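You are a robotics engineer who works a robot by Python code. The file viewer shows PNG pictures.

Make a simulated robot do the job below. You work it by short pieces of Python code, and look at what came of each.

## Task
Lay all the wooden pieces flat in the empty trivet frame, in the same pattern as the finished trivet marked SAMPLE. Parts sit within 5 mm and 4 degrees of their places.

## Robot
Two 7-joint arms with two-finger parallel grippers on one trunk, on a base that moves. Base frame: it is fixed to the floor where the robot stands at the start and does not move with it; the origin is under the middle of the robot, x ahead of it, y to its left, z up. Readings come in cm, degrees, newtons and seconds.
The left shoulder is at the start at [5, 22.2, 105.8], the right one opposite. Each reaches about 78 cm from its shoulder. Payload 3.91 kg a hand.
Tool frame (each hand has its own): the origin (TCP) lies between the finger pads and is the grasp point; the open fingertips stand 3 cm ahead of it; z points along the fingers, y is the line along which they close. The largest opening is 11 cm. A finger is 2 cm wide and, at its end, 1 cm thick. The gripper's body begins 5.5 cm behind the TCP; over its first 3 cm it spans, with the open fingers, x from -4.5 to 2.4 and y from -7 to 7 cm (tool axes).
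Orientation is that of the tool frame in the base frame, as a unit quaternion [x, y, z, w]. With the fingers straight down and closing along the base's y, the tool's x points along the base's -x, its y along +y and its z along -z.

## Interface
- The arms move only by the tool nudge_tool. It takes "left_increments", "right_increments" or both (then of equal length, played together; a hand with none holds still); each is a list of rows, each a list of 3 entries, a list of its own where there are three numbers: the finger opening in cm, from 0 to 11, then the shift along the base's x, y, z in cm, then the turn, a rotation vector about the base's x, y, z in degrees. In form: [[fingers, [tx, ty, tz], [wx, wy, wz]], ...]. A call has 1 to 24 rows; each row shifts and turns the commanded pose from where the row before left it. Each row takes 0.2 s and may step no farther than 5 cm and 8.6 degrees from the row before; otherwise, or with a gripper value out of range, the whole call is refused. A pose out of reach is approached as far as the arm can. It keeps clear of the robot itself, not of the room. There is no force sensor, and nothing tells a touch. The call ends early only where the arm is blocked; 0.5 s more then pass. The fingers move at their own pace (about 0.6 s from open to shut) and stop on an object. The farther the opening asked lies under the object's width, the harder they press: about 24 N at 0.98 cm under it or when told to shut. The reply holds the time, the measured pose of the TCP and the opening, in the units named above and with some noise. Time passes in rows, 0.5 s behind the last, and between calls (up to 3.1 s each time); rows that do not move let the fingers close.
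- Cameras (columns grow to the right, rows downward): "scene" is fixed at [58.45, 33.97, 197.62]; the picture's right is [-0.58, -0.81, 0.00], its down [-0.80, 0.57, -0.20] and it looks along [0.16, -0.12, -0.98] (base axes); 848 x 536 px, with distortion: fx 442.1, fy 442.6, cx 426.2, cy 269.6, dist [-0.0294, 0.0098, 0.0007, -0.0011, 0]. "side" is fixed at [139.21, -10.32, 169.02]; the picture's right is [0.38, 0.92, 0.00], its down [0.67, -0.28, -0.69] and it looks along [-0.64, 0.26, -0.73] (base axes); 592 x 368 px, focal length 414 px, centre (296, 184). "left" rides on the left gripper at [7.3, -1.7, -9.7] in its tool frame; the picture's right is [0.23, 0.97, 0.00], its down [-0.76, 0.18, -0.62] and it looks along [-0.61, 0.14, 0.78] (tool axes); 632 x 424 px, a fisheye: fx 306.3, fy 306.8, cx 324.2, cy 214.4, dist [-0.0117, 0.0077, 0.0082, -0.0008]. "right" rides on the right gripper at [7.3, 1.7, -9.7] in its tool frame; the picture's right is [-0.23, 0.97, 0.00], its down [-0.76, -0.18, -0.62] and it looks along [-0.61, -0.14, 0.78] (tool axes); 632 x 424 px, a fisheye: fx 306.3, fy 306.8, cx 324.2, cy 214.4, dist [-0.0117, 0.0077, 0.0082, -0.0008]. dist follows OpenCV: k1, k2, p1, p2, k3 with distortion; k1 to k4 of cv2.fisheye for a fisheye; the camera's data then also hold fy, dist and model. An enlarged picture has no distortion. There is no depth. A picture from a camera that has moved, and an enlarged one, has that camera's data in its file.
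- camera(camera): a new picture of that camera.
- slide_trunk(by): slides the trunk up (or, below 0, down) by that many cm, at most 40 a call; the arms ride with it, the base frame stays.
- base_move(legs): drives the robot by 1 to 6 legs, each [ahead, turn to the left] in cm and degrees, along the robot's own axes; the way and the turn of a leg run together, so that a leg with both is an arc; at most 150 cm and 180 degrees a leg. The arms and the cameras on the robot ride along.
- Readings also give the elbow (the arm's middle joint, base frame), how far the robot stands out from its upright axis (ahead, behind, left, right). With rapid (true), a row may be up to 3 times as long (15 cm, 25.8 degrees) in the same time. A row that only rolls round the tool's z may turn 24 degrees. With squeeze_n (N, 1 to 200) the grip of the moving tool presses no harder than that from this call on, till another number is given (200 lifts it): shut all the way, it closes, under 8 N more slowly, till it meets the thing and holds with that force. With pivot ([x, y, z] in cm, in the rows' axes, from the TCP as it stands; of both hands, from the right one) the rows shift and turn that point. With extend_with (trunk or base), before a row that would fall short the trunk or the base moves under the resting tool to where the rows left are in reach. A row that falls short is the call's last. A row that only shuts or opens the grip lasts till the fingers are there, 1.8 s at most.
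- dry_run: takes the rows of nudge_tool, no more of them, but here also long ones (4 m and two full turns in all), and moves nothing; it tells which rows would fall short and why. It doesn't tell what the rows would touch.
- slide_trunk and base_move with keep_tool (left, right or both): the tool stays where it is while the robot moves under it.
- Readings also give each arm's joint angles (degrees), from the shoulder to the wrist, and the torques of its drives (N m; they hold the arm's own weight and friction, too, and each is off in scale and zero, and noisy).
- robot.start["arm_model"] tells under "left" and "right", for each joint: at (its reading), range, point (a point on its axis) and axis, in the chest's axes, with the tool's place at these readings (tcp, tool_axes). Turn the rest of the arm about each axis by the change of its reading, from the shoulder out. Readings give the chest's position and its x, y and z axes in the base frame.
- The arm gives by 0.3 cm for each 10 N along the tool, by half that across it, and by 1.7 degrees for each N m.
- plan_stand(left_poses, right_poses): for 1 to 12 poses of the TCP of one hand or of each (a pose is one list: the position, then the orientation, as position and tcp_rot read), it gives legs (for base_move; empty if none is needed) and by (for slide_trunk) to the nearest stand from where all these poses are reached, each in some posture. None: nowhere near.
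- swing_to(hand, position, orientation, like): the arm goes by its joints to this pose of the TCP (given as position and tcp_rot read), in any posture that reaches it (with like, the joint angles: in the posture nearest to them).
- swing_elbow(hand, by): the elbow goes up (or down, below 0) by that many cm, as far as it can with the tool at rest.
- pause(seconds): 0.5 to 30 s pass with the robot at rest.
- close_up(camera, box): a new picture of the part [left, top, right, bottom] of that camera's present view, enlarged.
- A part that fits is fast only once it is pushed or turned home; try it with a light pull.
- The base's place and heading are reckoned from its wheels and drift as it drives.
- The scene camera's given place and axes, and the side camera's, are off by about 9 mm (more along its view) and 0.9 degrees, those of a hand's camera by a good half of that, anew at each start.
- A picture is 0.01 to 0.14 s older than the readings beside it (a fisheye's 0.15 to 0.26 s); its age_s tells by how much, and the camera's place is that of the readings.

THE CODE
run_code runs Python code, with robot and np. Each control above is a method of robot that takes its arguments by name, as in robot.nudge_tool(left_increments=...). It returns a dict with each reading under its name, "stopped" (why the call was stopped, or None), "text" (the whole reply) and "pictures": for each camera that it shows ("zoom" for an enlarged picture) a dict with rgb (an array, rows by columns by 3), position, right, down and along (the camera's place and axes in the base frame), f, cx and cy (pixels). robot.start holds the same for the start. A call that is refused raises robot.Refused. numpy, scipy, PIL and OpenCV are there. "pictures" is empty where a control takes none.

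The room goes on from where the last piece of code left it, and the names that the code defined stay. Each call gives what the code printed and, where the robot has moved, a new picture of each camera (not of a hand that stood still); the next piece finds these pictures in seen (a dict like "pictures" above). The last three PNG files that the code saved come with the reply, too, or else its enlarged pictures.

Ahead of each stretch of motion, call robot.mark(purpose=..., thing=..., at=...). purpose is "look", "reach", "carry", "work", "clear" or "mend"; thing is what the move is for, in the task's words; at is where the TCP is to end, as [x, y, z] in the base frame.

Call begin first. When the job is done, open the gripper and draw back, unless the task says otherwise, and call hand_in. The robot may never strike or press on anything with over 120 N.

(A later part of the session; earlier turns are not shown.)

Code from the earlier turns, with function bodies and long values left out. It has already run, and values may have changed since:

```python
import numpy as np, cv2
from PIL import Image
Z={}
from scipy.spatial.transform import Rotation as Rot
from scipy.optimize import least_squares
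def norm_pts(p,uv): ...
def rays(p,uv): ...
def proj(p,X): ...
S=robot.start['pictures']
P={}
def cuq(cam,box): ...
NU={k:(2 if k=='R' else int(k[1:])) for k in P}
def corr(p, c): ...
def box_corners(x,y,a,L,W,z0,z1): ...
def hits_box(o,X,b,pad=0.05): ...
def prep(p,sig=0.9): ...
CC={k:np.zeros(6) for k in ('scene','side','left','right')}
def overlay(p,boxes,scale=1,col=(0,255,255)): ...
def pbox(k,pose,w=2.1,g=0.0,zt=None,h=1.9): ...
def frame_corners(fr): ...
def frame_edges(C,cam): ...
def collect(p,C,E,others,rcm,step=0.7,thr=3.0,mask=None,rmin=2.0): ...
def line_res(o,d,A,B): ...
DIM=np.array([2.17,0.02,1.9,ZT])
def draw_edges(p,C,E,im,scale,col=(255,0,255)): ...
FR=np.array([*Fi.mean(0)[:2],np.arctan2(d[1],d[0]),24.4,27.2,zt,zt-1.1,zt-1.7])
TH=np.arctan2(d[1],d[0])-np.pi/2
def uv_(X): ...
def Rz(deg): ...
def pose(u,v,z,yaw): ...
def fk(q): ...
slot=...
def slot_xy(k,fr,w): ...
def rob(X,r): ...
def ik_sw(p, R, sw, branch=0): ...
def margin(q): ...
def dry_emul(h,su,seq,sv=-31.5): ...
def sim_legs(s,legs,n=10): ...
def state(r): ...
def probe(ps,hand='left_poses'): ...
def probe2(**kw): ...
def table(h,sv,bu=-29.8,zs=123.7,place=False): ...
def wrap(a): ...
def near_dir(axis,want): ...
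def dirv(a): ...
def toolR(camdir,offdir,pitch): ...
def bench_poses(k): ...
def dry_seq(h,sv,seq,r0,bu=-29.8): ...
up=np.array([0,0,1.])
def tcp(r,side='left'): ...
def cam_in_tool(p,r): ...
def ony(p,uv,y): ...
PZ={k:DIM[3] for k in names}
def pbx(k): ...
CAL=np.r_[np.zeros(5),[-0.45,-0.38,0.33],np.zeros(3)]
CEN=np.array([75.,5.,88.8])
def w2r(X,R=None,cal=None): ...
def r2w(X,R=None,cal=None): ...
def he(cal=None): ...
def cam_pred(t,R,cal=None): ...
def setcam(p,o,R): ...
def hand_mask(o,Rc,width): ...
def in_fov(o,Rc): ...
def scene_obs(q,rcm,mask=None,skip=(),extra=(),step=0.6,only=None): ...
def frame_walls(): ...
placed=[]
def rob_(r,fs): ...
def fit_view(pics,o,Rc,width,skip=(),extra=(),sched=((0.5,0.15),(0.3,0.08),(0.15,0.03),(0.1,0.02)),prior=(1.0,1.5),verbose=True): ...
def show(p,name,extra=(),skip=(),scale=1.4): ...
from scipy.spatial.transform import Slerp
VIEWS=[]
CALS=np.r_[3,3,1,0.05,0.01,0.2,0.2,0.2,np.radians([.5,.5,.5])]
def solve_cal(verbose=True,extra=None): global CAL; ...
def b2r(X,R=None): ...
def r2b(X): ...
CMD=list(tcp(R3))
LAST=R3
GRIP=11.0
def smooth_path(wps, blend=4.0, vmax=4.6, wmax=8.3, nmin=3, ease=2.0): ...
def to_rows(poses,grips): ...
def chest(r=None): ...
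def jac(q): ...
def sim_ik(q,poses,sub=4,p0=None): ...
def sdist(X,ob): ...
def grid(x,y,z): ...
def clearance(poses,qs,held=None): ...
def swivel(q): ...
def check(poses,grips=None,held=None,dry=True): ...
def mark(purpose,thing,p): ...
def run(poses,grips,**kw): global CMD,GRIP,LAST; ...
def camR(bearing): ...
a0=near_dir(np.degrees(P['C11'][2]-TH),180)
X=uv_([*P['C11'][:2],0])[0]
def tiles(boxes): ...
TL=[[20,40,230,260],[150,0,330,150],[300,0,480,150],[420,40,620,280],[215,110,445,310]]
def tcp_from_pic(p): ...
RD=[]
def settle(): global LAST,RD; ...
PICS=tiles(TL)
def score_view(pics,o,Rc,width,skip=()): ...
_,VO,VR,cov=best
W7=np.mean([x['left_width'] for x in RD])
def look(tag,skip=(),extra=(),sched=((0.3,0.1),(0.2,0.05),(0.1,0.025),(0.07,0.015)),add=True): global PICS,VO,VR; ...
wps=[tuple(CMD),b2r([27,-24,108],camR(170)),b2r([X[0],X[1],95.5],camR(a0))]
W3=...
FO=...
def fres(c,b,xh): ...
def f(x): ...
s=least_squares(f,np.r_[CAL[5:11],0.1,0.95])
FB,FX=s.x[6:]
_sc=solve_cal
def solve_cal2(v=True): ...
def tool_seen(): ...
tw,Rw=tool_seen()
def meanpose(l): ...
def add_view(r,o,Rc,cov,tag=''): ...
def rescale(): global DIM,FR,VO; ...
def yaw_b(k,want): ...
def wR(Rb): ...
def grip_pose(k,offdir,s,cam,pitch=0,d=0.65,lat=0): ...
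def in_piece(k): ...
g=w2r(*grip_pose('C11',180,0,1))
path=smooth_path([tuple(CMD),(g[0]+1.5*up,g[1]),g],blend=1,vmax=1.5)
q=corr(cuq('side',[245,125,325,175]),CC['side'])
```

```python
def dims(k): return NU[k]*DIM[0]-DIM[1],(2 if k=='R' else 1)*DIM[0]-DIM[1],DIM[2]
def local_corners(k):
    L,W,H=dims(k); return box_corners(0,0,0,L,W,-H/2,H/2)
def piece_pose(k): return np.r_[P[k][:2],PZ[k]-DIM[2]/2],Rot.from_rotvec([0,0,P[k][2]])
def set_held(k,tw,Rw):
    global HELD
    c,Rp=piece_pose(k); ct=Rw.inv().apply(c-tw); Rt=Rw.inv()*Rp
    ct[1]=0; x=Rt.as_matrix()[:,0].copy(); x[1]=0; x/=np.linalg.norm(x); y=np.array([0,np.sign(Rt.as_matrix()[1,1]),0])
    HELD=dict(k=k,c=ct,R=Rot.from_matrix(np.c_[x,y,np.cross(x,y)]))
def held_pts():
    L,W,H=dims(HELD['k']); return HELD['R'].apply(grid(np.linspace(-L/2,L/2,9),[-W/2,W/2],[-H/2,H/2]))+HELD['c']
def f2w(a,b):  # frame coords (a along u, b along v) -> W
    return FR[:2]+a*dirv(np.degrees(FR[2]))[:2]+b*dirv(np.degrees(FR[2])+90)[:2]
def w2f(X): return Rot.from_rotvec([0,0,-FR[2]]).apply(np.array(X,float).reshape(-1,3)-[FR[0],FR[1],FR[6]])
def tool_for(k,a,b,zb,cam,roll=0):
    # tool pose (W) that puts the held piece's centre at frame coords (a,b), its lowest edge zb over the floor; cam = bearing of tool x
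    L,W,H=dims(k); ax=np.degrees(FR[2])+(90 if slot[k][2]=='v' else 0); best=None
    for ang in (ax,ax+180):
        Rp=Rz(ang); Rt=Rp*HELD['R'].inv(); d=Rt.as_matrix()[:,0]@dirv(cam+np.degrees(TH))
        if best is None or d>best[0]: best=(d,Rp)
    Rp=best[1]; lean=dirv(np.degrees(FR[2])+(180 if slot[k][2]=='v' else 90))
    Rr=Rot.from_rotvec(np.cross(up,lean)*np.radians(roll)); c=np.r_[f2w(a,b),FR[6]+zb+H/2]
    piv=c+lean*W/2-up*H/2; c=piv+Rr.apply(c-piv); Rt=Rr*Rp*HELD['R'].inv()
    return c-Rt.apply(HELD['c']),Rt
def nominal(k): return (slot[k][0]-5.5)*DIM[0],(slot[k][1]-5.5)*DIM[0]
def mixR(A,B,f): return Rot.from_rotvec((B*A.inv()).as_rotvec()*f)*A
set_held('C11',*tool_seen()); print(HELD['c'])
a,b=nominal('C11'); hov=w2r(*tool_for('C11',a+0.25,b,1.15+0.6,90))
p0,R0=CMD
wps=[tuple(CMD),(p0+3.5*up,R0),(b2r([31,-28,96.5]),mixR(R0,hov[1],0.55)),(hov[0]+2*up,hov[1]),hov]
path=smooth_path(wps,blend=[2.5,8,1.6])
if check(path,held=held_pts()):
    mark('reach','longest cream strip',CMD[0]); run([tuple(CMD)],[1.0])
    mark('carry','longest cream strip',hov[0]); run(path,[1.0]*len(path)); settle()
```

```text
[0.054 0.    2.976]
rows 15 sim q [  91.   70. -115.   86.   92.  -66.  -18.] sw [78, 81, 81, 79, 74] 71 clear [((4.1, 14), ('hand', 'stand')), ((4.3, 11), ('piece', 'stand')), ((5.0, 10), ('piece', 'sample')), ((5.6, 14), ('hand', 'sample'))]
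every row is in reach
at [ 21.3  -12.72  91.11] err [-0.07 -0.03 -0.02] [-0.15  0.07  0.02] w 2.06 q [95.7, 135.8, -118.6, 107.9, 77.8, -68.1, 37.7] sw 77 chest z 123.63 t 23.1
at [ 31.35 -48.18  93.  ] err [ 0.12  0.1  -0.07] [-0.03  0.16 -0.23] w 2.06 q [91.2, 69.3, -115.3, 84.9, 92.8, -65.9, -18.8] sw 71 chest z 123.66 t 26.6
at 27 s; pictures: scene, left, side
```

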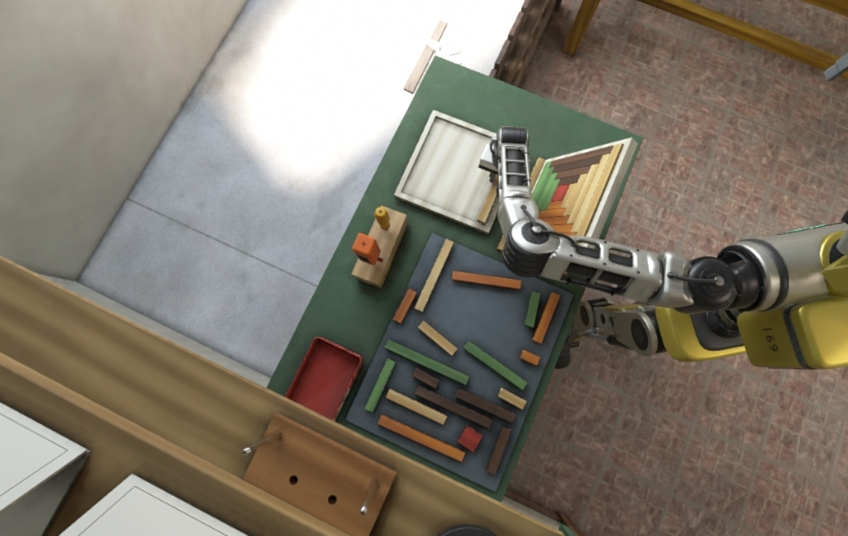

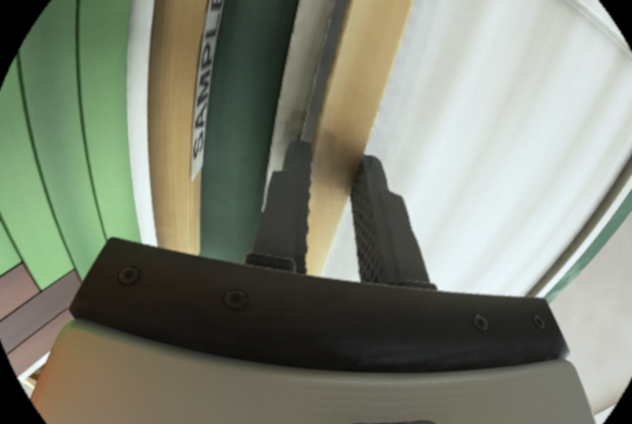

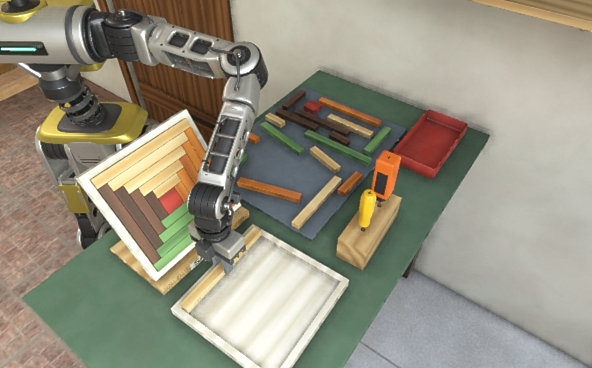

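```python
def box_edges(C,cam,crease=True):
    ctr=C.mean(0); vis=[]
    for i in range(4):
        j=(i+1)%4; m=(C[i]+C[j]+C[i+4]+C[j+4])/4; n=m-ctr; n/=np.linalg.norm(n); d=cam-m; vis.append(n@d/np.linalg.norm(d))
    E=[]
    for i in range(4):
        j=(i+1)%4
        if vis[i]<0.0: E.append((i,j))
        elif vis[i]>0.12:
            if crease: E.append((i,j))
            E.append((i+4,j+4))
        if vis[i]*vis[j]<0 and max(vis[i],vis[j])>0.25: E.append((j,j+4))
    return E
def seg_dist(o,X,A,B):
    # distance of sight lines o->X to segment AB
    best=np.full(len(X),1e9); D=X-o; Ln=np.linalg.norm(D,axis=1); D=D/Ln[:,None]
    for t in np.linspace(0,1,14):
        c=A+t*(B-A)-o; s=np.clip(D@c,0,Ln); best=np.minimum(best,np.linalg.norm(D*s[:,None]-c,axis=1))
    return best
def arm_mask(o):
    c,Rc=chest(); A=r2w(Rc.apply(fk(LAST['left_joint angles'])[2])+c); t,R=r2w(*tcp(LAST)); w=LAST['left_width']
    B=[(0,sg*(w/2+0.7),0,2.2,1.6,-6,3.05) for sg in (1,-1)]+[(0,0,0,5.2,11,-9,-5.4),(-3.3,0,0,2.6,4,-10,-5.4),(6,-1.7,0,7.5,4.5,-13,-8)]
    def m(X):
        ok=(seg_dist(o,X,A[1],A[3])>5.5)&(seg_dist(o,X,A[3],A[5])>5.5)&(seg_dist(o,X,A[5],t-10*R.as_matrix()[:,2])>5.0)
        Y=R.inv().apply(X-t); oo=R.inv().apply(o-t)
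        for b in B: ok&=~hits_box(oo,Y,b,0.1)
        return ok
    return m
def fixed_tiles(X,cams=('scene','side'),pad=1.5,size=None):
    out=[]
    for cam in cams:
        q=corr(S[cam],CC[cam]); uv=proj(q,X); H,W=q['rgb'].shape[:2]; m=pad*4.3
        lo=uv.min(0)-m; hi=uv.max(0)+m; c=(lo+hi)/2; w=max(hi[0]-lo[0],(hi[1]-lo[1])*W/H,W/6); h=w*H/W
        box=[max(0,c[0]-w/2),max(0,c[1]-h/2),min(W,c[0]+w/2),min(H,c[1]+h/2)]
        p=corr(cuq(cam,box),CC[cam]); p['cam']=cam; prep(p); out.append(p)
    return out
def unit_rays(p,uv): return rays(p,uv)
def fit_held(hand=True,sched=((0.3,0.1),(0.18,0.05),(0.1,0.025),(0.08,0.02)),pics=None):
    # returns piece pose (W); hand-camera pose is fitted along with it
    global FT,VO,VR,PICS,HP
    k=HELD['k']; LC=local_corners(k); tm,Rm_=meanpose([tcp(x) for x in RD]); tw,Rw=r2w(tm,Rm_)
    c0=tw+Rw.apply(HELD['c']); R0=Rw*HELD['R']; o0,Rc0=cam_pred(tm,Rm_)
    C=R0.apply(LC)+c0; L=dims(k)[0]
    if L>14:
        ax=R0.as_matrix()[:,0]; FT=fixed_tiles(np.array([c0,c0+ax*L/2]))+fixed_tiles(np.array([c0,c0-ax*L/2]))
    else: FT=fixed_tiles(C)
    PICS=tiles(TL) if hand else []
    x=np.zeros(12); st=[pbx(kk) for kk in placed]+frame_walls()
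    for rcm,fs in sched:
        c=c0+x[:3]; R=Rot.from_rotvec(x[3:6])*R0; C=R.apply(LC)+c; o=o0+x[6:9]; Rc=Rot.from_rotvec(x[9:])*Rc0
        FI=[];FJ=[];FO_=[];FD=[];HI=[];HJ=[];HN=[];SA=[];SB=[];SN=[];cnt={}
        for p in FT:
            for i,j,uv,t,g in collect(p,C,box_edges(C,p['position']),st,rcm,0.35,mask=arm_mask(p['position'])):
                n=len(uv); FI+=[i]*n;FJ+=[j]*n;FO_+=[p['position']]*n;FD+=list(rays(p,uv)); kk=(p['cam'],'end' if abs(LC[i,0]-LC[j,0])<0.1 else 'side'); cnt[kk]=cnt.get(kk,0)+n
        hm=hand_mask(o,Rc,LAST['left_width']); fm=in_fov(o,Rc); Lw=dims(k)
        pm=lambda X: ~hits_box(R.inv().apply(o-c),R.inv().apply(X-c),(0,0,0,Lw[0],Lw[1],-Lw[2]/2,Lw[2]/2),0.12)
        for p in PICS:
            prep(p); q=setcam(p,o,Rc); nr=lambda uv:(lambda n:n/np.linalg.norm(n,axis=1)[:,None])(np.c_[norm_pts(p,uv),np.ones(len(uv))])
            for i,j,uv,t,g in collect(q,C,box_edges(C,o),st,rcm,0.35,mask=lambda X:hm(X)&fm(X)):
                n=len(uv); HI+=[i]*n;HJ+=[j]*n;HN+=list(nr(uv)); kk=('hand','end' if abs(LC[i,0]-LC[j,0])<0.1 else 'side'); cnt[kk]=cnt.get(kk,0)+n
            a,b,uv,K=scene_obs(q,rcm,lambda X:hm(X)&fm(X)&pm(X),skip=(k,))
            if len(uv): SA+=list(a);SB+=list(b);SN+=list(nr(uv))
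        FI,FJ,HI,HJ=[np.array(z,int) for z in (FI,FJ,HI,HJ)]; FO_,FD,HN,SA,SB,SN=[np.array(z).reshape(-1,3) for z in (FO_,FD,HN,SA,SB,SN)]
        def parts(x):
            c=c0+x[:3]; R=Rot.from_rotvec(x[3:6])*R0; C=R.apply(LC)+c; o=o0+x[6:9]; Rc=Rot.from_rotvec(x[9:])*Rc0; M=Rc.as_matrix()
            ht,hr=he(); Rt=Rc*hr.inv(); tt_=o-Rt.apply(ht); ct=Rt.inv().apply(c-tt_); dr=np.degrees((Rt.inv()*R*HELD['R'].inv()).as_rotvec())
            return line_res(FO_,FD,C[FI],C[FJ]),line_res(o,HN@M.T,C[HI],C[HJ]),line_res(o,SN@M.T,SA,SB),ct,dr
        def f(x):
            a,b,s_,ct,dr=parts(x)
            return np.r_[0.5*rob_(a,fs),0.35*rob_(b,fs),0.35*rob_(s_,fs),x[6:9]/0.08,np.degrees(x[9:])/0.2,(ct-HELD['c'])/[0.15,0.04,0.15],dr/[0.5,1.5,0.3]]
        s=least_squares(f,x,x_scale=[1,1,1,.05,.05,.05]*2); x=s.x
    a,b,s_,ct,dr=parts(x); c=c0+x[:3]; R=Rot.from_rotvec(x[3:6])*R0; VO=o0+x[6:9]; VR=Rot.from_rotvec(x[9:])*Rc0; HP=(c,R)
    cov=np.linalg.inv(s.jac.T@s.jac); sd=np.sqrt(np.diag(cov))
    md=lambda z:(len(z),round(float(np.median(np.abs(z))),3) if len(z) else 0)
    print('fixed',md(a),'hand',md(b),'static',md(s_),{a_[0][:2]+a_[1][0]:v for a_,v in cnt.items()})
    print(' cam d',x[6:9],np.degrees(x[9:]),' in hand',ct,'d',ct-HELD['c'],'rot',dr,' sd',sd[:3])
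    Cf=w2f(R.apply(LC)+c); ax=Rot.from_rotvec([0,0,-FR[2]]).apply(R.as_matrix()[:,0]); yaw=(np.degrees(np.arctan2(ax[1],ax[0]))+45)%90-45
    print(' centre',w2f(c)[0],'nominal',np.array(nominal(k)),'yaw',round(yaw,2),'bottom z',Cf[4:,2],'a range',Cf[:,0].min().round(2),Cf[:,0].max().round(2),'b range',Cf[:,1].min().round(2),Cf[:,1].max().round(2))
    return ct,dr,cov
def draw_held(ps,name,size=420):
    k=HELD['k']; C=HP[1].apply(local_corners(k))+HP[0]; ims=[]
    for p in ps:
        sc=size/p['rgb'].shape[0]; im=overlay(p,[pbx(kk) for kk in placed],sc,(0,255,0)); F_=frame_corners(FR); draw_edges(p,F_,frame_edges(F_,p['position']),im,sc); draw_edges(p,C,box_edges(C,p['position']),im,sc,(0,255,255)); ims.append(im)
    Image.fromarray(np.hstack(ims)).save(name)
ct,dr,cov=fit_held()
draw_held(FT[:2],'a.png',520); draw_held(FT[2:],'b.png',520); draw_held([setcam(PICS[i],VO,VR) for i in (1,2,4)],'c.png',520)
```

```text
fixed (227, 0.01) hand (49, 0.008) static (115, 0.018) {'scs': 45, 'sce': 16, 'sis': 144, 'sie': 22, 'has': 49}
 cam d [ 0.066 -0.026 -0.065] [-0.073 -0.054  0.074]  in hand [-0.01  -0.021  3.022] d [-0.064 -0.021  0.046] rot [ 0.344  0.159 -0.064]  sd [0.014 0.009 0.022]
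 centre [-10.59   -0.093   2.318] nominal [-11.018   0.   ] yaw -0.09 bottom z [1.623 1.579 1.564 1.608] a range -11.69 -9.49 b range -12.19 12.01
at 27 s; pictures: a.png, b.png, c.png
```

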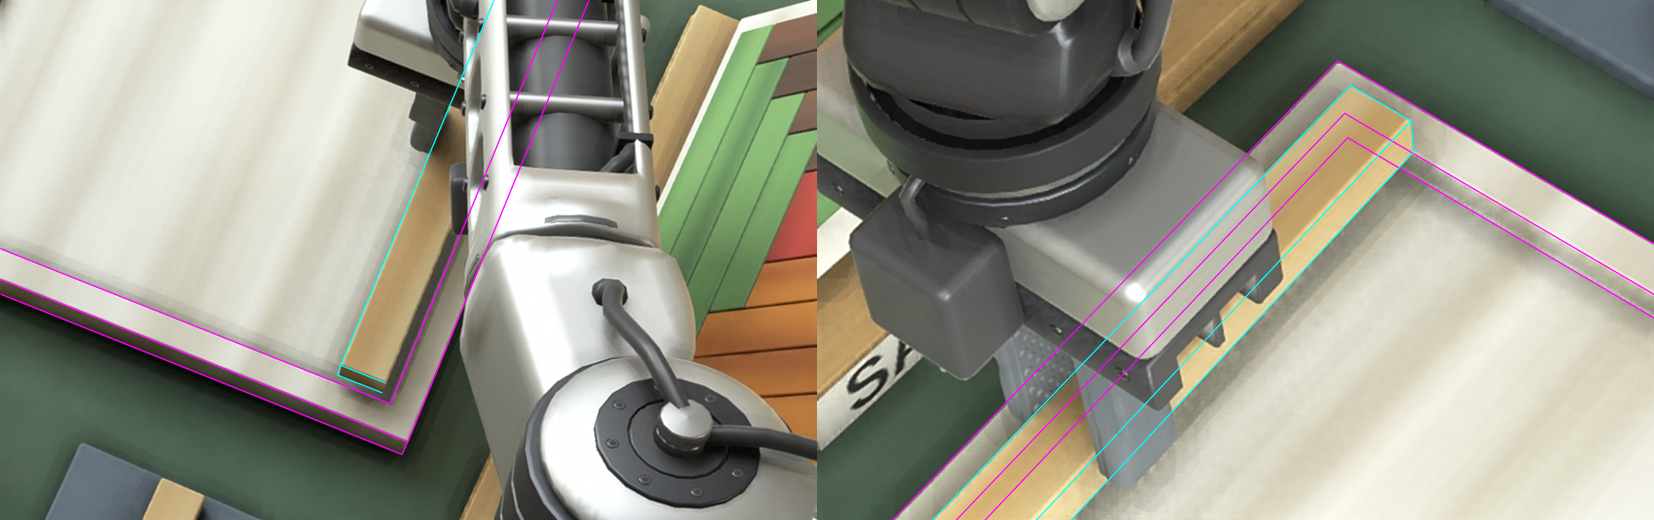

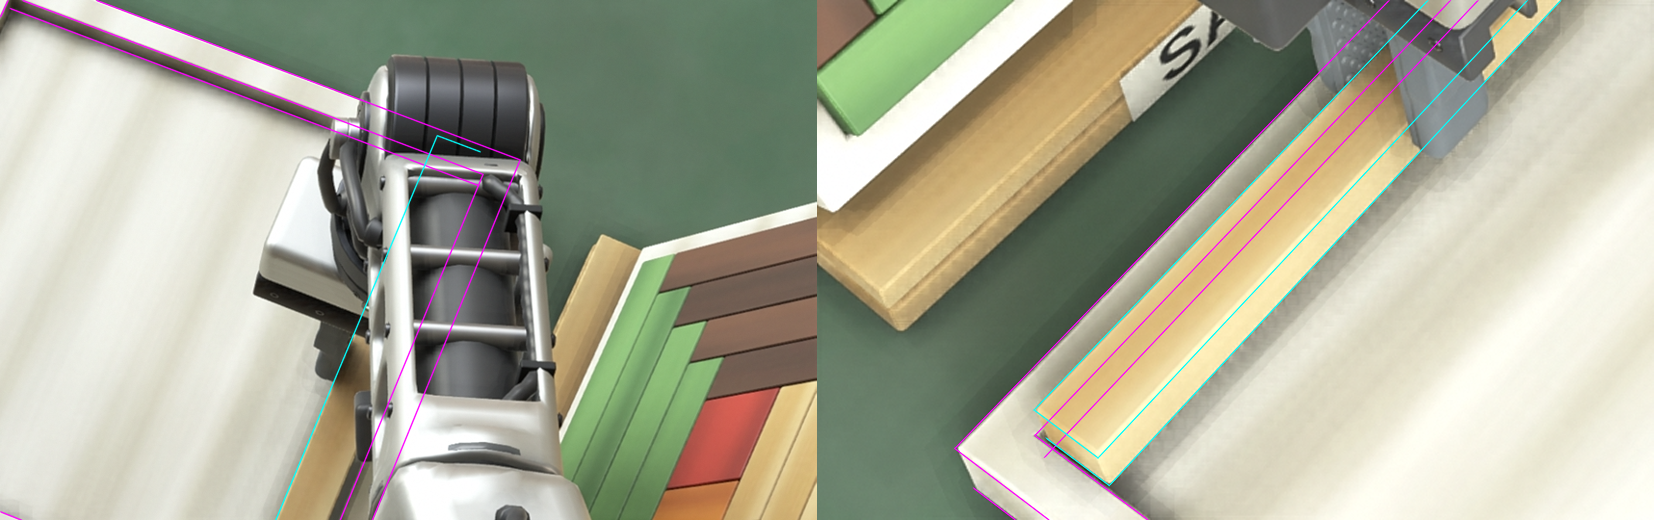

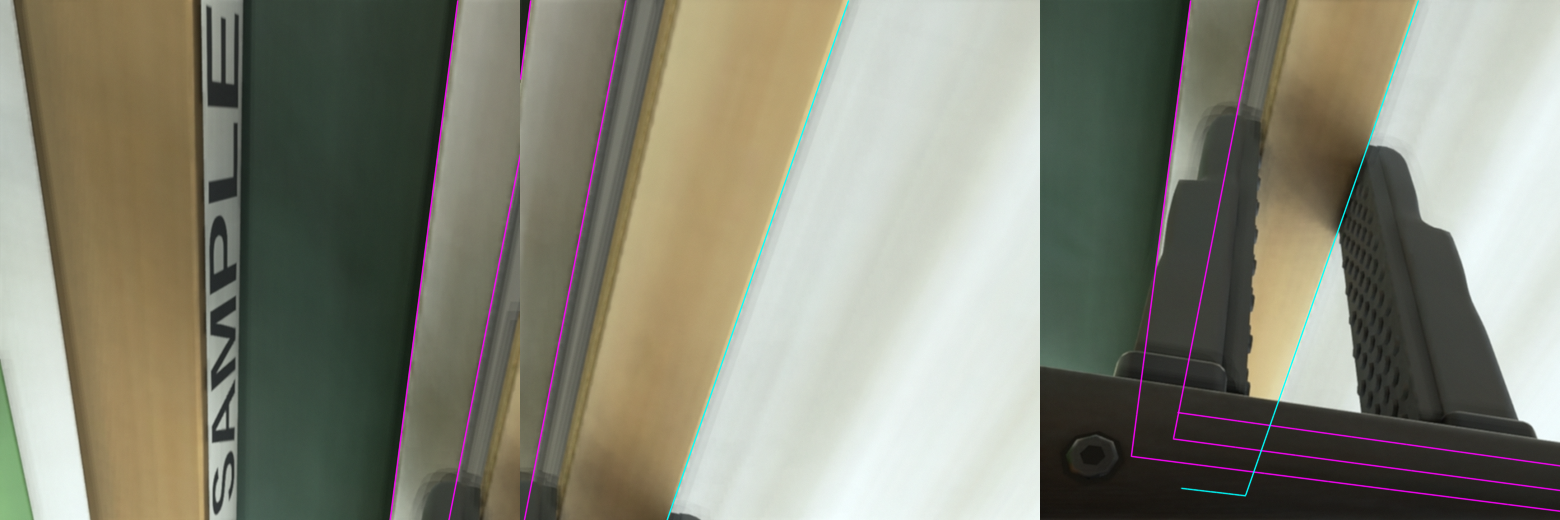

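```python
def rel_target(k,a,b,zb,roll=0,gain=1.0):
    # new command that moves the piece from its seen pose HP to the wanted pose
    L,W,H=dims(k); c,R=HP; x=R.as_matrix()[:,0]; ax=np.degrees(FR[2])+(90 if slot[k][2]=='v' else 0)
    Rp=Rz(ax if x@dirv(ax)>0 else ax+180); lean=dirv(np.degrees(FR[2])+(180 if slot[k][2]=='v' else 90))
    Rr=Rot.from_rotvec(np.cross(up,lean)*np.radians(roll)); c1=np.r_[f2w(a,b),FR[6]+zb+H/2]; piv=c1+lean*W/2-up*H/2; c1=piv+Rr.apply(c1-piv); R1_=Rr*Rp
    cr,Rr0=w2r(c,R); c1r,R1r=w2r(c1,R1_); dR=R1r*Rr0.inv()
    return c1r+dR.apply(CMD[0]-cr),dR*CMD[1]
HELD['c']=ct.copy()
t1=rel_target('C11',-10.8,0,1.32); print(t1[0]-CMD[0],np.degrees((t1[1]*CMD[1].inv()).as_rotvec()))
path=smooth_path([tuple(CMD),t1],nmin=2,vmax=0.5)
mark('carry','longest cream strip',t1[0]); run(path,[1.0]*len(path)); settle(); ct,dr,cov=fit_held()
```

```text
[-0.249 -0.04  -0.275] [ 0.131 -0.406  0.094]
at [ 30.99 -48.18  92.81] err [ 0.06 -0.04  0.02] [ 0.33  0.04 -0.33] w 2.06 q [91.1, 69.6, -115.5, 86.0, 91.7, -65.6, -17.5] sw 71 chest z 123.66 t 27.8
fixed (230, 0.009) hand (49, 0.007) static (107, 0.009) {'scs': 47, 'sce': 16, 'sis': 145, 'sie': 22, 'has': 49}
 cam d [ 0.103  0.059 -0.081] [-0.04   0.072  0.14 ]  in hand [ 0.006 -0.019  3.011] d [ 0.016  0.002 -0.01 ] rot [ 0.328  0.015 -0.031]  sd [0.013 0.008 0.02 ]
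 centre [-10.84    0.012   2.103] nominal [-11.018   0.   ] yaw -0.06 bottom z [1.426 1.327 1.33  1.428] a range -11.93 -9.75 b range -12.09 12.11
at 28 s; pictures: scene, side, 228_zoom.png, 229_zoom.png, 230_zoom.png
```

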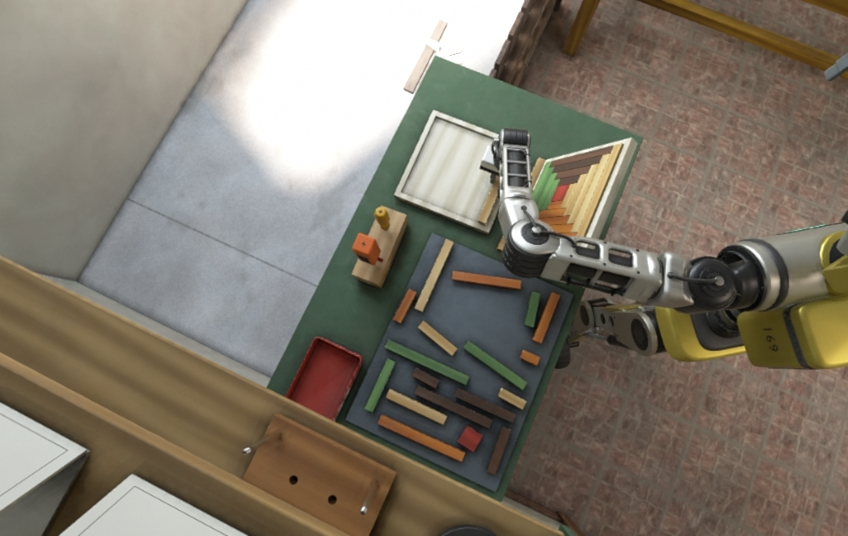

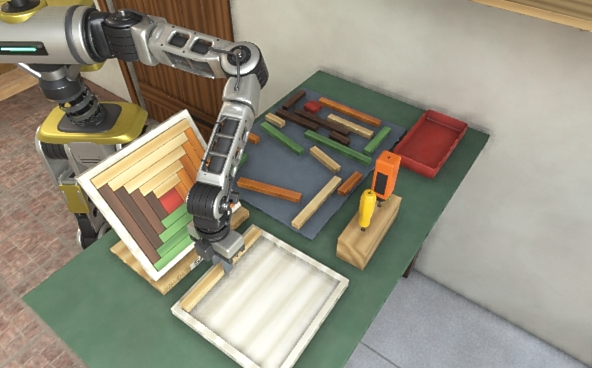

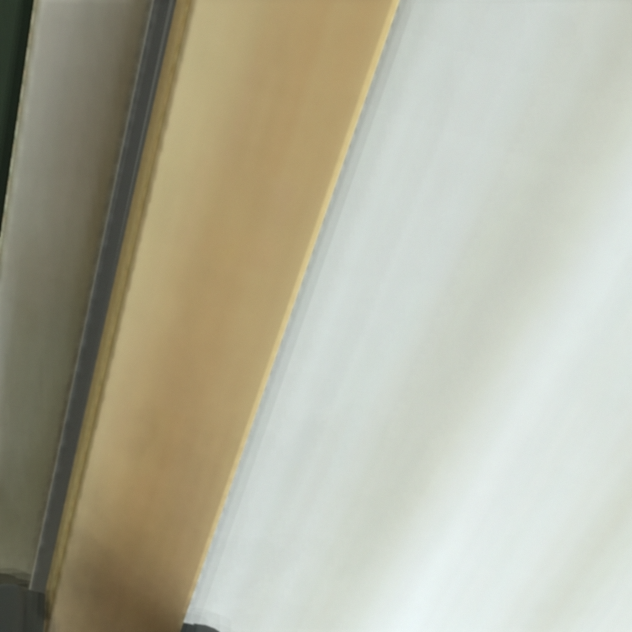

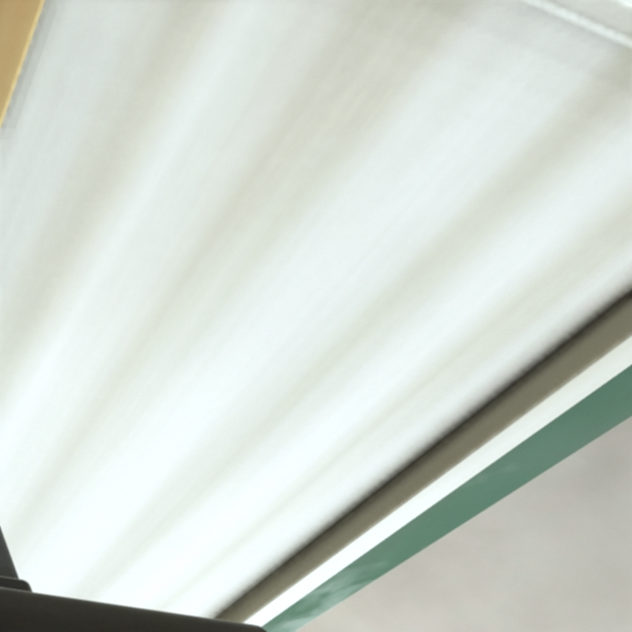

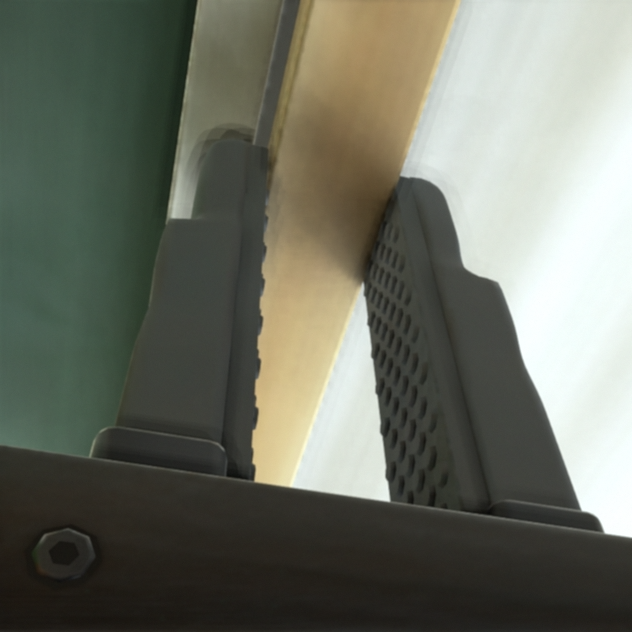

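```python
HELD['c']=ct.copy()
t1=rel_target('C11',-10.88,0,0.8); t2=rel_target('C11',-11.06,0,0.55)
path=smooth_path([tuple(CMD),t1,t2],nmin=3,vmax=0.35,blend=0.2)
mark('carry','longest cream strip',t2[0]); run(path,[1.0]*len(path)); settle(); ct,dr,cov=fit_held()
draw_held(FT[:2],'a.png',520); draw_held(FT[2:],'b.png',520)
```

```text
at [ 30.92 -48.03  91.98] err [0.11 0.16 0.02] [ 0.14 -0.19 -0.23] w 2.06 q [89.8, 69.5, -115.6, 86.0, 91.3, -63.9, -17.2] sw 70 chest z 123.66 t 29.4
fixed (239, 0.006) hand (47, 0.009) static (85, 0.017) {'scs': 62, 'sce': 14, 'sis': 147, 'sie': 16, 'has': 47}
 cam d [ 0.069  0.007 -0.087] [-0.034  0.036  0.041]  in hand [-0.102 -0.014  2.993] d [-0.108  0.005 -0.018] rot [ 0.163 -0.079 -0.063]  sd [0.012 0.009 0.02 ]
 centre [-10.97   -0.019   1.298] nominal [-11.018   0.   ] yaw 0.02 bottom z [0.479 0.653 0.666 0.493] a range -12.06 -9.88 b range -12.12 12.08
at 30 s; pictures: scene, left, side, a.png, b.png
```

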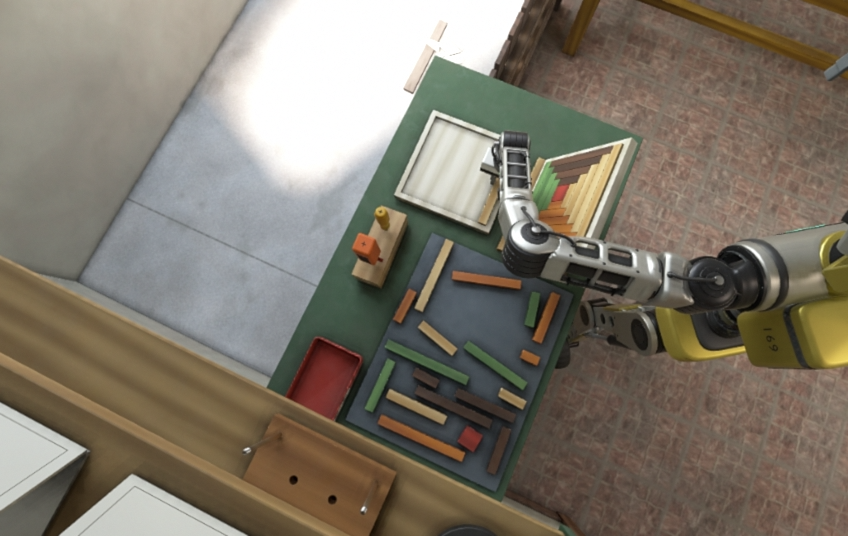

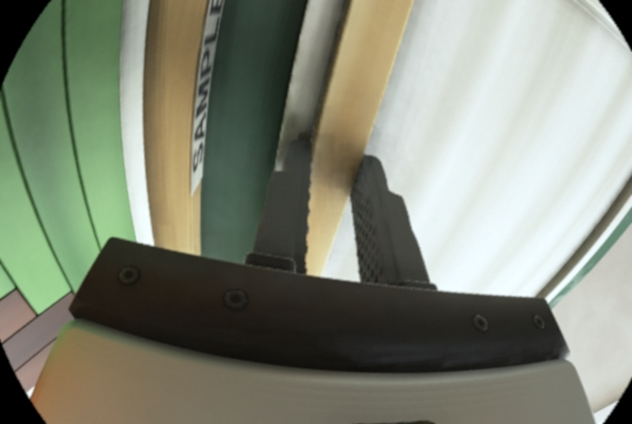

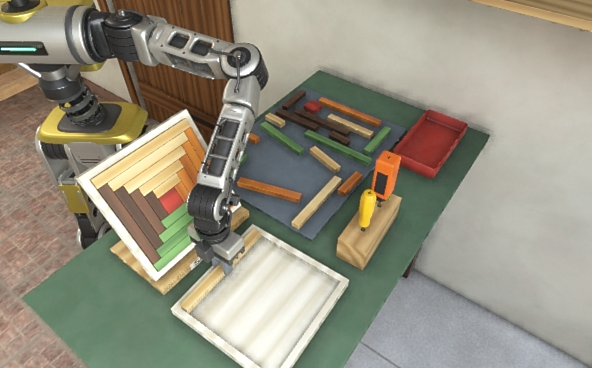

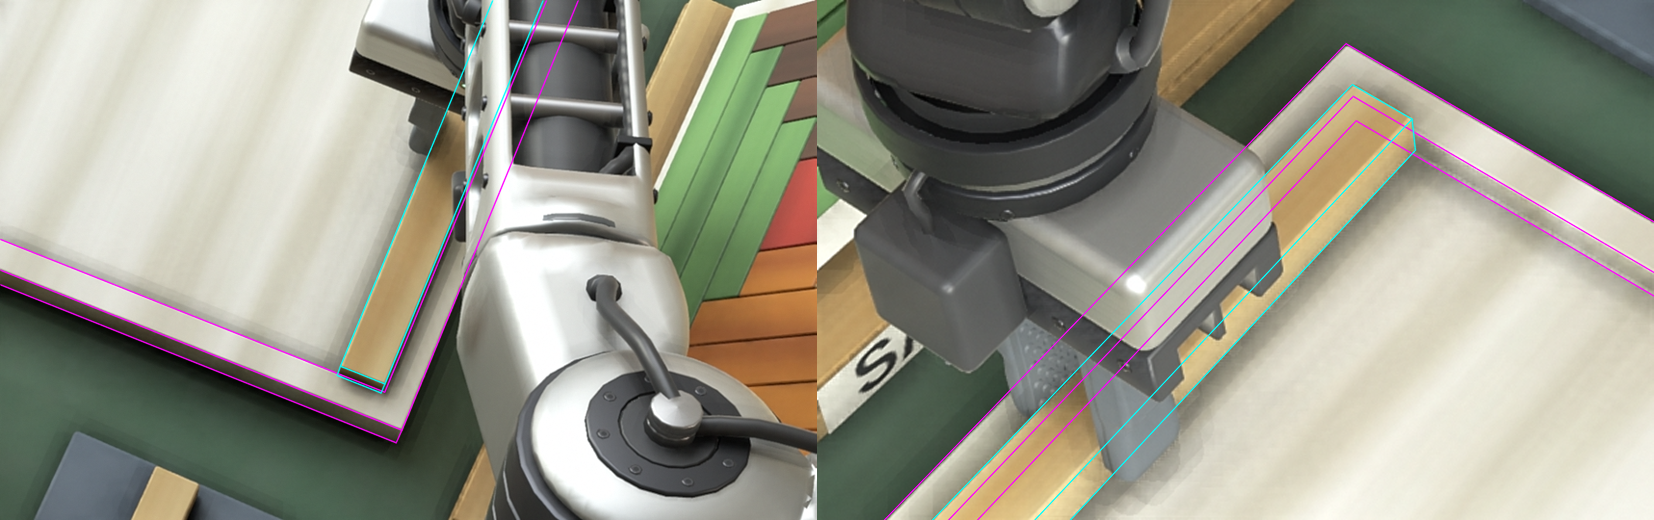

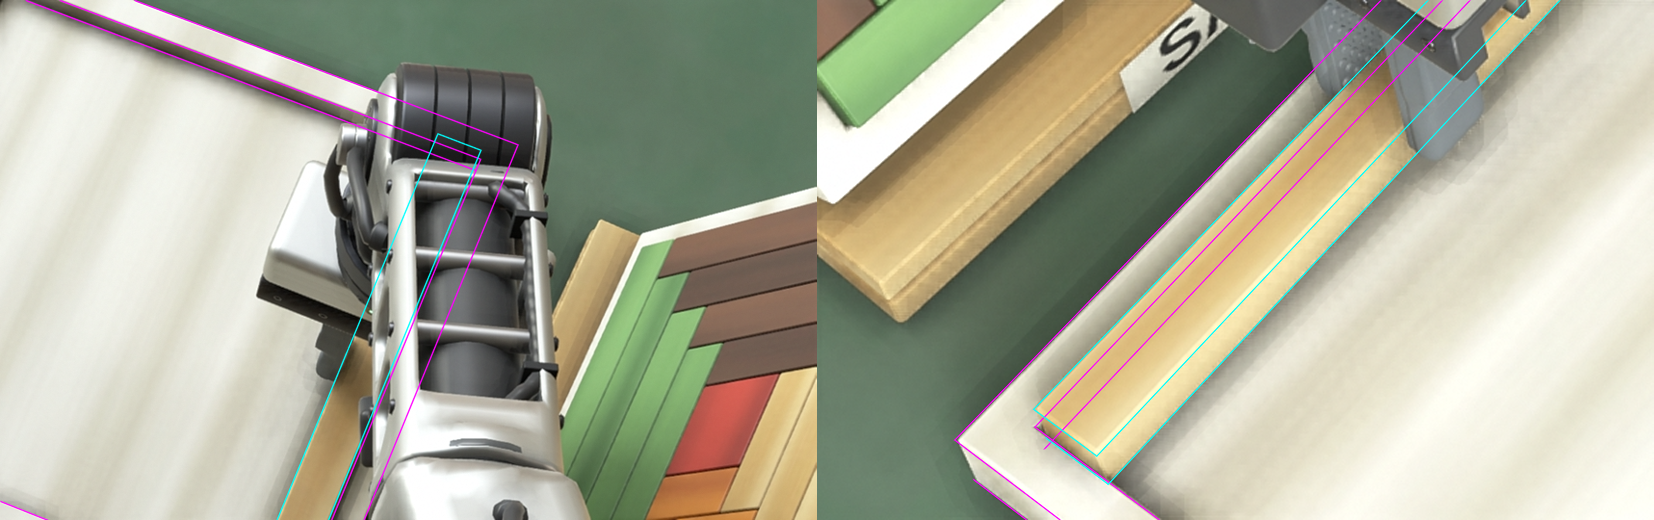

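```python
HELD['c']=ct.copy()
t2=rel_target('C11',-11.12,0,0.55)
def release(k,thing,last=None,opening=3.1):
    global HELD
    ps=[] if last is None else smooth_path([tuple(CMD),last],nmin=1,vmax=0.4,ease=1)
    end=ps[-1] if ps else tuple(CMD)
    if ps: mark('carry',thing,end[0]); run(ps+[end],[GRIP]*(len(ps)+1))
    mark('clear',thing,end[0]); run([end],[opening])
    c,R=HP; x=R.as_matrix()[:,0]; P[k]=np.r_[c[:2],np.arctan2(x[1],x[0])]; PZ[k]=FR[6]+DIM[2]
    if k not in placed: placed.append(k)
    HELD=None
release('C11','longest cream strip',t2)
def plan_pick(g,via=None,lift=3.0,pre=3.0,vz=96.0):
    p0,R0=CMD; z0=-R0.as_matrix()[:,2]; via=via if via is not None else [(34,-28)]
    pts=[p0+lift*up]+[b2r([v[0],v[1],v[2] if len(v)>2 else vz]) for v in via]+[g[0]+pre*up]
    d=np.r_[0,np.cumsum(np.linalg.norm(np.diff(pts,axis=0),axis=1))]; d/=d[-1]
    wps=[tuple(CMD)]+[(p,mixR(R0,g[1],f)) for p,f in zip(pts,d)]+[g]
    return smooth_path(wps,blend=[2.0]+[10]*len(via)+[1.5],ease=3)
g=w2r(*grip_pose('O10',180,4.5,1)); path=plan_pick(g); check(path)
print(np.array(sim_ik(LAST['left_joint angles'],path)).round(0))
```

```text
at [ 30.85 -48.05  91.99] err [0.16 0.18 0.05] [ 0.   -0.21 -0.36] w 2.06 q [89.8, 69.4, -115.4, 85.8, 91.8, -64.2, -17.5] sw 70 chest z 123.66 t 30.3
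at [ 30.72 -48.15  91.99] err [0.1  0.03 0.05] [ 0.17  0.1  -0.26] w 3.07 q [89.7, 69.2, -115.5, 85.8, 91.8, -64.6, -17.3] sw 70 chest z 123.66 t 30.9
rows 19 sim q [ 107.  133. -114.   32.   93.  -74.  -43.] sw [71, 76, 80, 80, 79, 80, 82] 82 clear [((3.5, 0), ('hand', 'stand')), ((5.0, 0), ('hand', 'sample')), ((6.0, 0), ('hand', 'brace')), ((7.5, 0), ('upper', 'sample'))]
every row is in reach
[[  91.   70. -115.   87.   92.  -66.  -17.]
 [  94.   73. -114.   89.   91.  -69.  -16.]
 [  95.   80. -115.   92.   90.  -70.  -15.]
 [  96.   87. -114.   93.   89.  -71.  -15.]
 [  96.   94. -114.   94.   88.  -73.  -15.]
 [  97.  100. -113.   94.   88.  -74.  -15.]
 [  96.  107. -112.   95.   87.  -74.  -15.]
 [  96.  114. -111.   95.   86.  -75.  -15.]
 [  95.  120. -110.   95.   86.  -75.  -15.]
 [  94.  126. -109.   94.   86.  -74.  -16.]
 [  94.  131. -109.   92.   87.  -74.  -17.]
 [  94.  135. -109.   88.   88.  -74.  -19.]
 [  94.  138. -109.   83.   89.  -74.  -22.]
 [  95.  140. -109.   76.   90.  -74.  -25.]
 [  96.  140. -109.   67.   92.  -74.  -28.]
 [  98.  139. -109.   56.   93.  -75.  -33.]
 [ 100.  136. -110.   42.   94.  -76.  -38.]
 [ 105.  134. -113.   34.   94.  -75.  -42.]
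 [ 107.  133. -114.   32.   93.  -74.  -43.]]
at 31 s; pictures: scene, left, side
```

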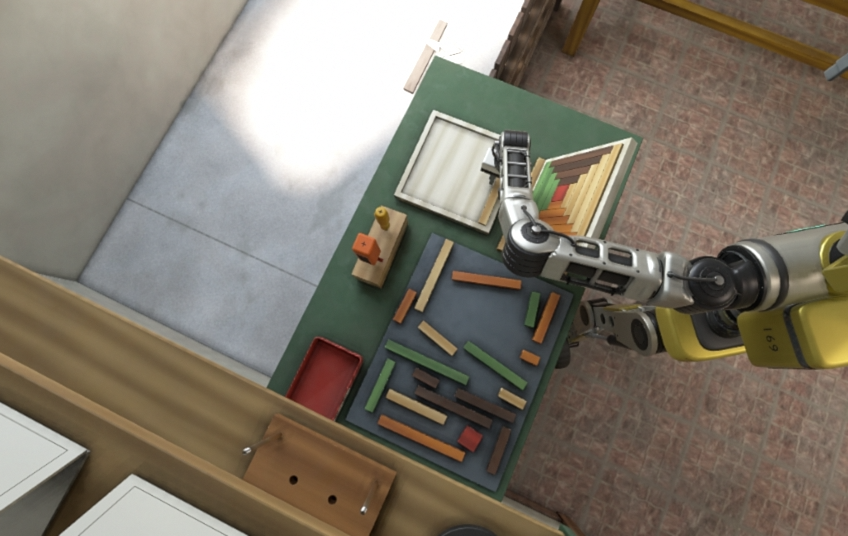

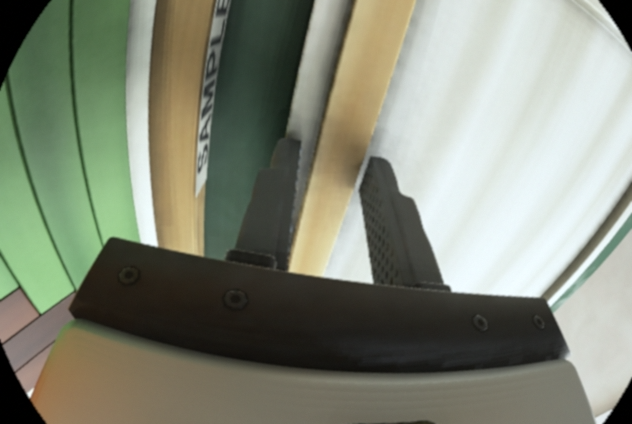

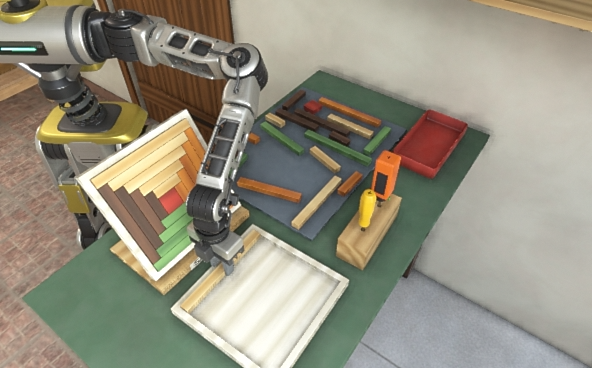

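```python
def smooth_path(wps,blend=4.0,vmax=4.7,wmax=8.3,nmin=1,v0=0.7,acc=0.8,ease=None):
    Pp=np.array([w[0] for w in wps]); dR=[(wps[i+1][1]*wps[i][1].inv()).as_rotvec() for i in range(len(wps)-1)]; L=np.linalg.norm(np.diff(Pp,axis=0),axis=1)
    bl=[0]+[min(blend[i-1] if np.ndim(blend) else blend,0.5*L[i-1] if i>1 else 0.8*L[i-1],0.5*L[i] if i<len(L)-1 else 0.8*L[i])for i in range(1,len(L))]+[0]
    def at(i,f): return Pp[i]+f*(Pp[i+1]-Pp[i]),Rot.from_rotvec(dR[i]*f)*wps[i][1]
    D=[]
    for i in range(len(L)):
        f0=bl[i]/max(L[i],1e-6); f1=1-bl[i+1]/max(L[i],1e-6)
        D+=[at(i,f) for f in np.linspace(f0,f1,40)]
        if i<len(L)-1 and bl[i+1]>0:
            a=at(i,f1); c=at(i+1,bl[i+1]/L[i+1]); b=wps[i+1]; ra=(a[1]*b[1].inv()).as_rotvec(); rc=(c[1]*b[1].inv()).as_rotvec()
            D+=[((1-t)**2*a[0]+2*t*(1-t)*b[0]+t*t*c[0],Rot.from_rotvec((1-t)**2*ra+t*t*rc)*b[1]) for t in np.linspace(0,1,20)[1:-1]]
    X=np.array([d[0] for d in D]); RR=Rot.concatenate([d[1] for d in D])
    dl=np.maximum(np.linalg.norm(np.diff(X,axis=0),axis=1),np.degrees((RR[1:]*RR[:-1].inv()).magnitude())*vmax/wmax)+1e-7
    sl=np.cumsum(dl)-dl/2; v=np.minimum(vmax,np.sqrt(v0**2+2*acc*np.minimum(sl*1.5,dl.sum()-sl)))
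    s=np.r_[0,np.cumsum(dl/v)]; n=max(nmin,int(np.ceil(s[-1]))); si=np.clip(np.arange(1,n+1)/n*s[-1],0,s[-1]); Ri=Slerp(s,RR)(si)
    return [(np.array([np.interp(x,s,X[:,c]) for c in range(3)]),Ri[i]) for i,x in enumerate(si)]
def fit_frame(sched=((0.25,0.08),(0.15,0.04),(0.09,0.02)),free=None,name='f.png'):
    # frame pose and the placed pieces from both fixed cameras
    global FR,FF
    free=list(placed) if free is None else free; h=FR[4]/2; z=FR[5]; FF=[]
    for sa in (1,-1):
        for sb in (1,-1): FF+=fixed_tiles(np.array([np.r_[f2w(a*sa,b*sb),z] for a in (0,h) for b in (0,h)]),pad=0.3)
    x=np.concatenate([FR[:3]]+[P[k] for k in free]); x0=x.copy(); FR0=FR.copy(); keys=['F']+placed
    def model(x):
        fr=np.r_[x[:3],FR[3:]]; pp={k:P[k] for k in placed}; pp.update({k:x[3+3*i:6+3*i] for i,k in enumerate(free)})
        return fr,{k:pbox(k,pp[k],DIM[0],DIM[1],PZ[k],DIM[2]) for k in placed}
    def verts(x):
        fr,bx=model(x); return np.concatenate([frame_corners(fr)]+[box_corners(*bx[k]) for k in placed])
    for rcm,fs in sched:
        fr,bx=model(x); V=verts(x); IA=[];IB=[];O=[];D=[]
        for p in FF:
            am=arm_mask(p['position'])
            for n,k in enumerate(keys):
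                o_=0 if n==0 else 8+8*n; C=V[o_:o_+(16 if n==0 else 8)]
                E=frame_edges(C,p['position']) if n==0 else box_edges(C,p['position'])
                oth=[b for kk,b in bx.items() if kk!=k]+([] if n==0 else frame_walls())
                for i,j,uv,t,g in collect(p,C,E,oth,rcm,0.5,mask=am):
                    IA+=[o_+i]*len(uv);IB+=[o_+j]*len(uv);O+=[p['position']]*len(uv);D+=list(rays(p,uv))
        IA,IB,O,D=map(np.array,(IA,IB,O,D))
        def f(x):
            V=verts(x); return np.r_[0.5*rob_(line_res(O,D,V[IA],V[IB]),fs),(x-x0)/np.tile([0.15,0.15,0.015],len(x)//3)]
        s=least_squares(f,x,x_scale=np.tile([1,1,.1],len(x)//3)); x=s.x
    d=x[:3]-FR0[:3]; FR=np.r_[x[:3],FR[3:]]
    for i,k in enumerate(free): P[k]=x[3+3*i:6+3*i]
    print('frame moved',Rot.from_rotvec([0,0,-FR[2]]).apply([d[0],d[1],0])[:2],np.degrees(d[2]).round(2))
    for k in free: print('  ',k,'off',(w2f([*P[k][:2],0])[0,:2]-nominal(k)).round(3),'yaw',round((np.degrees(P[k][2]-FR[2])+45)%90-45,2))
    ims=[]
    for p in fixed_tiles(frame_corners(FR)[:4],pad=0.3):
        im=ortho_f(p); ims.append(im)
    Image.fromarray(np.hstack(ims)).save(name)
def ortho_f(p,s=24,half=14.2):
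    aa=np.arange(half,-half,-1/s); A_,B_=np.meshgrid(aa,aa,indexing='ij'); e1=dirv(np.degrees(FR[2])); e2=dirv(np.degrees(FR[2])+90)
    X=np.array([FR[0],FR[1],FR[6]+DIM[2]])+A_.reshape(-1,1)*e1+B_.reshape(-1,1)*e2
    uv=proj(p,X).astype(np.float32).reshape(A_.shape+(2,)); return cv2.remap(p['rgb'],uv[...,0],uv[...,1],cv2.INTER_CUBIC)
path=plan_pick(g)
if check(path):
    mark('reach','longest orange strip',g[0]); run(path,[3.3]*len(path)); settle(); look('O10 at',skip=('C11',)); solve_cal2(3); in_piece('O10'); fit_frame()
```

```text
rows 20 sim q [ 107.  133. -114.   32.   93.  -74.  -43.] sw [71, 76, 80, 80, 79, 79, 81] 82 clear [((3.6, 0), ('hand', 'stand')), ((5.0, 0), ('hand', 'sample')), ((6.0, 0), ('hand', 'brace')), ((7.5, 0), ('upper', 'sample'))]
every row is in reach
at [17.94 18.74 91.02] err [-0.04 -0.04 -0.16] [-0.06  0.22 -0.24] w 3.3 q [107.9, 132.4, -113.8, 30.8, 92.5, -74.6, -43.3] sw 83 chest z 123.84 t 35.3
view n 210 med 0.0183 inl 0.72 d [-0.037  0.119 -0.071] [-0.318  0.185 -0.127] sd [0.021 0.035 0.016 0.132 0.095 0.065]
cal t [ 0.672 -0.412 -0.514] psi -0.124 s -0.0016 he [-0.44  -0.388  0.377] [-0.413 -0.44  -0.02 ]
   C11 hover [ 0.015 -0.067  0.03   0.02   0.049  0.103]
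   C11 at [ 0.02   0.039 -0.056  0.102 -0.016 -0.03 ]
   O10 at [-0.014  0.081  0.039 -0.225 -0.069  0.1  ]
O10 tip along/lat/z [ 4.529 -0.07  -0.773] yaw -0.14 tilt [0.336 0.149]
frame moved [-0.002 -0.006] -0.03
   C11 off [-0.144 -0.155] yaw -0.06
at 36 s; pictures: scene, left, side, f.png
```

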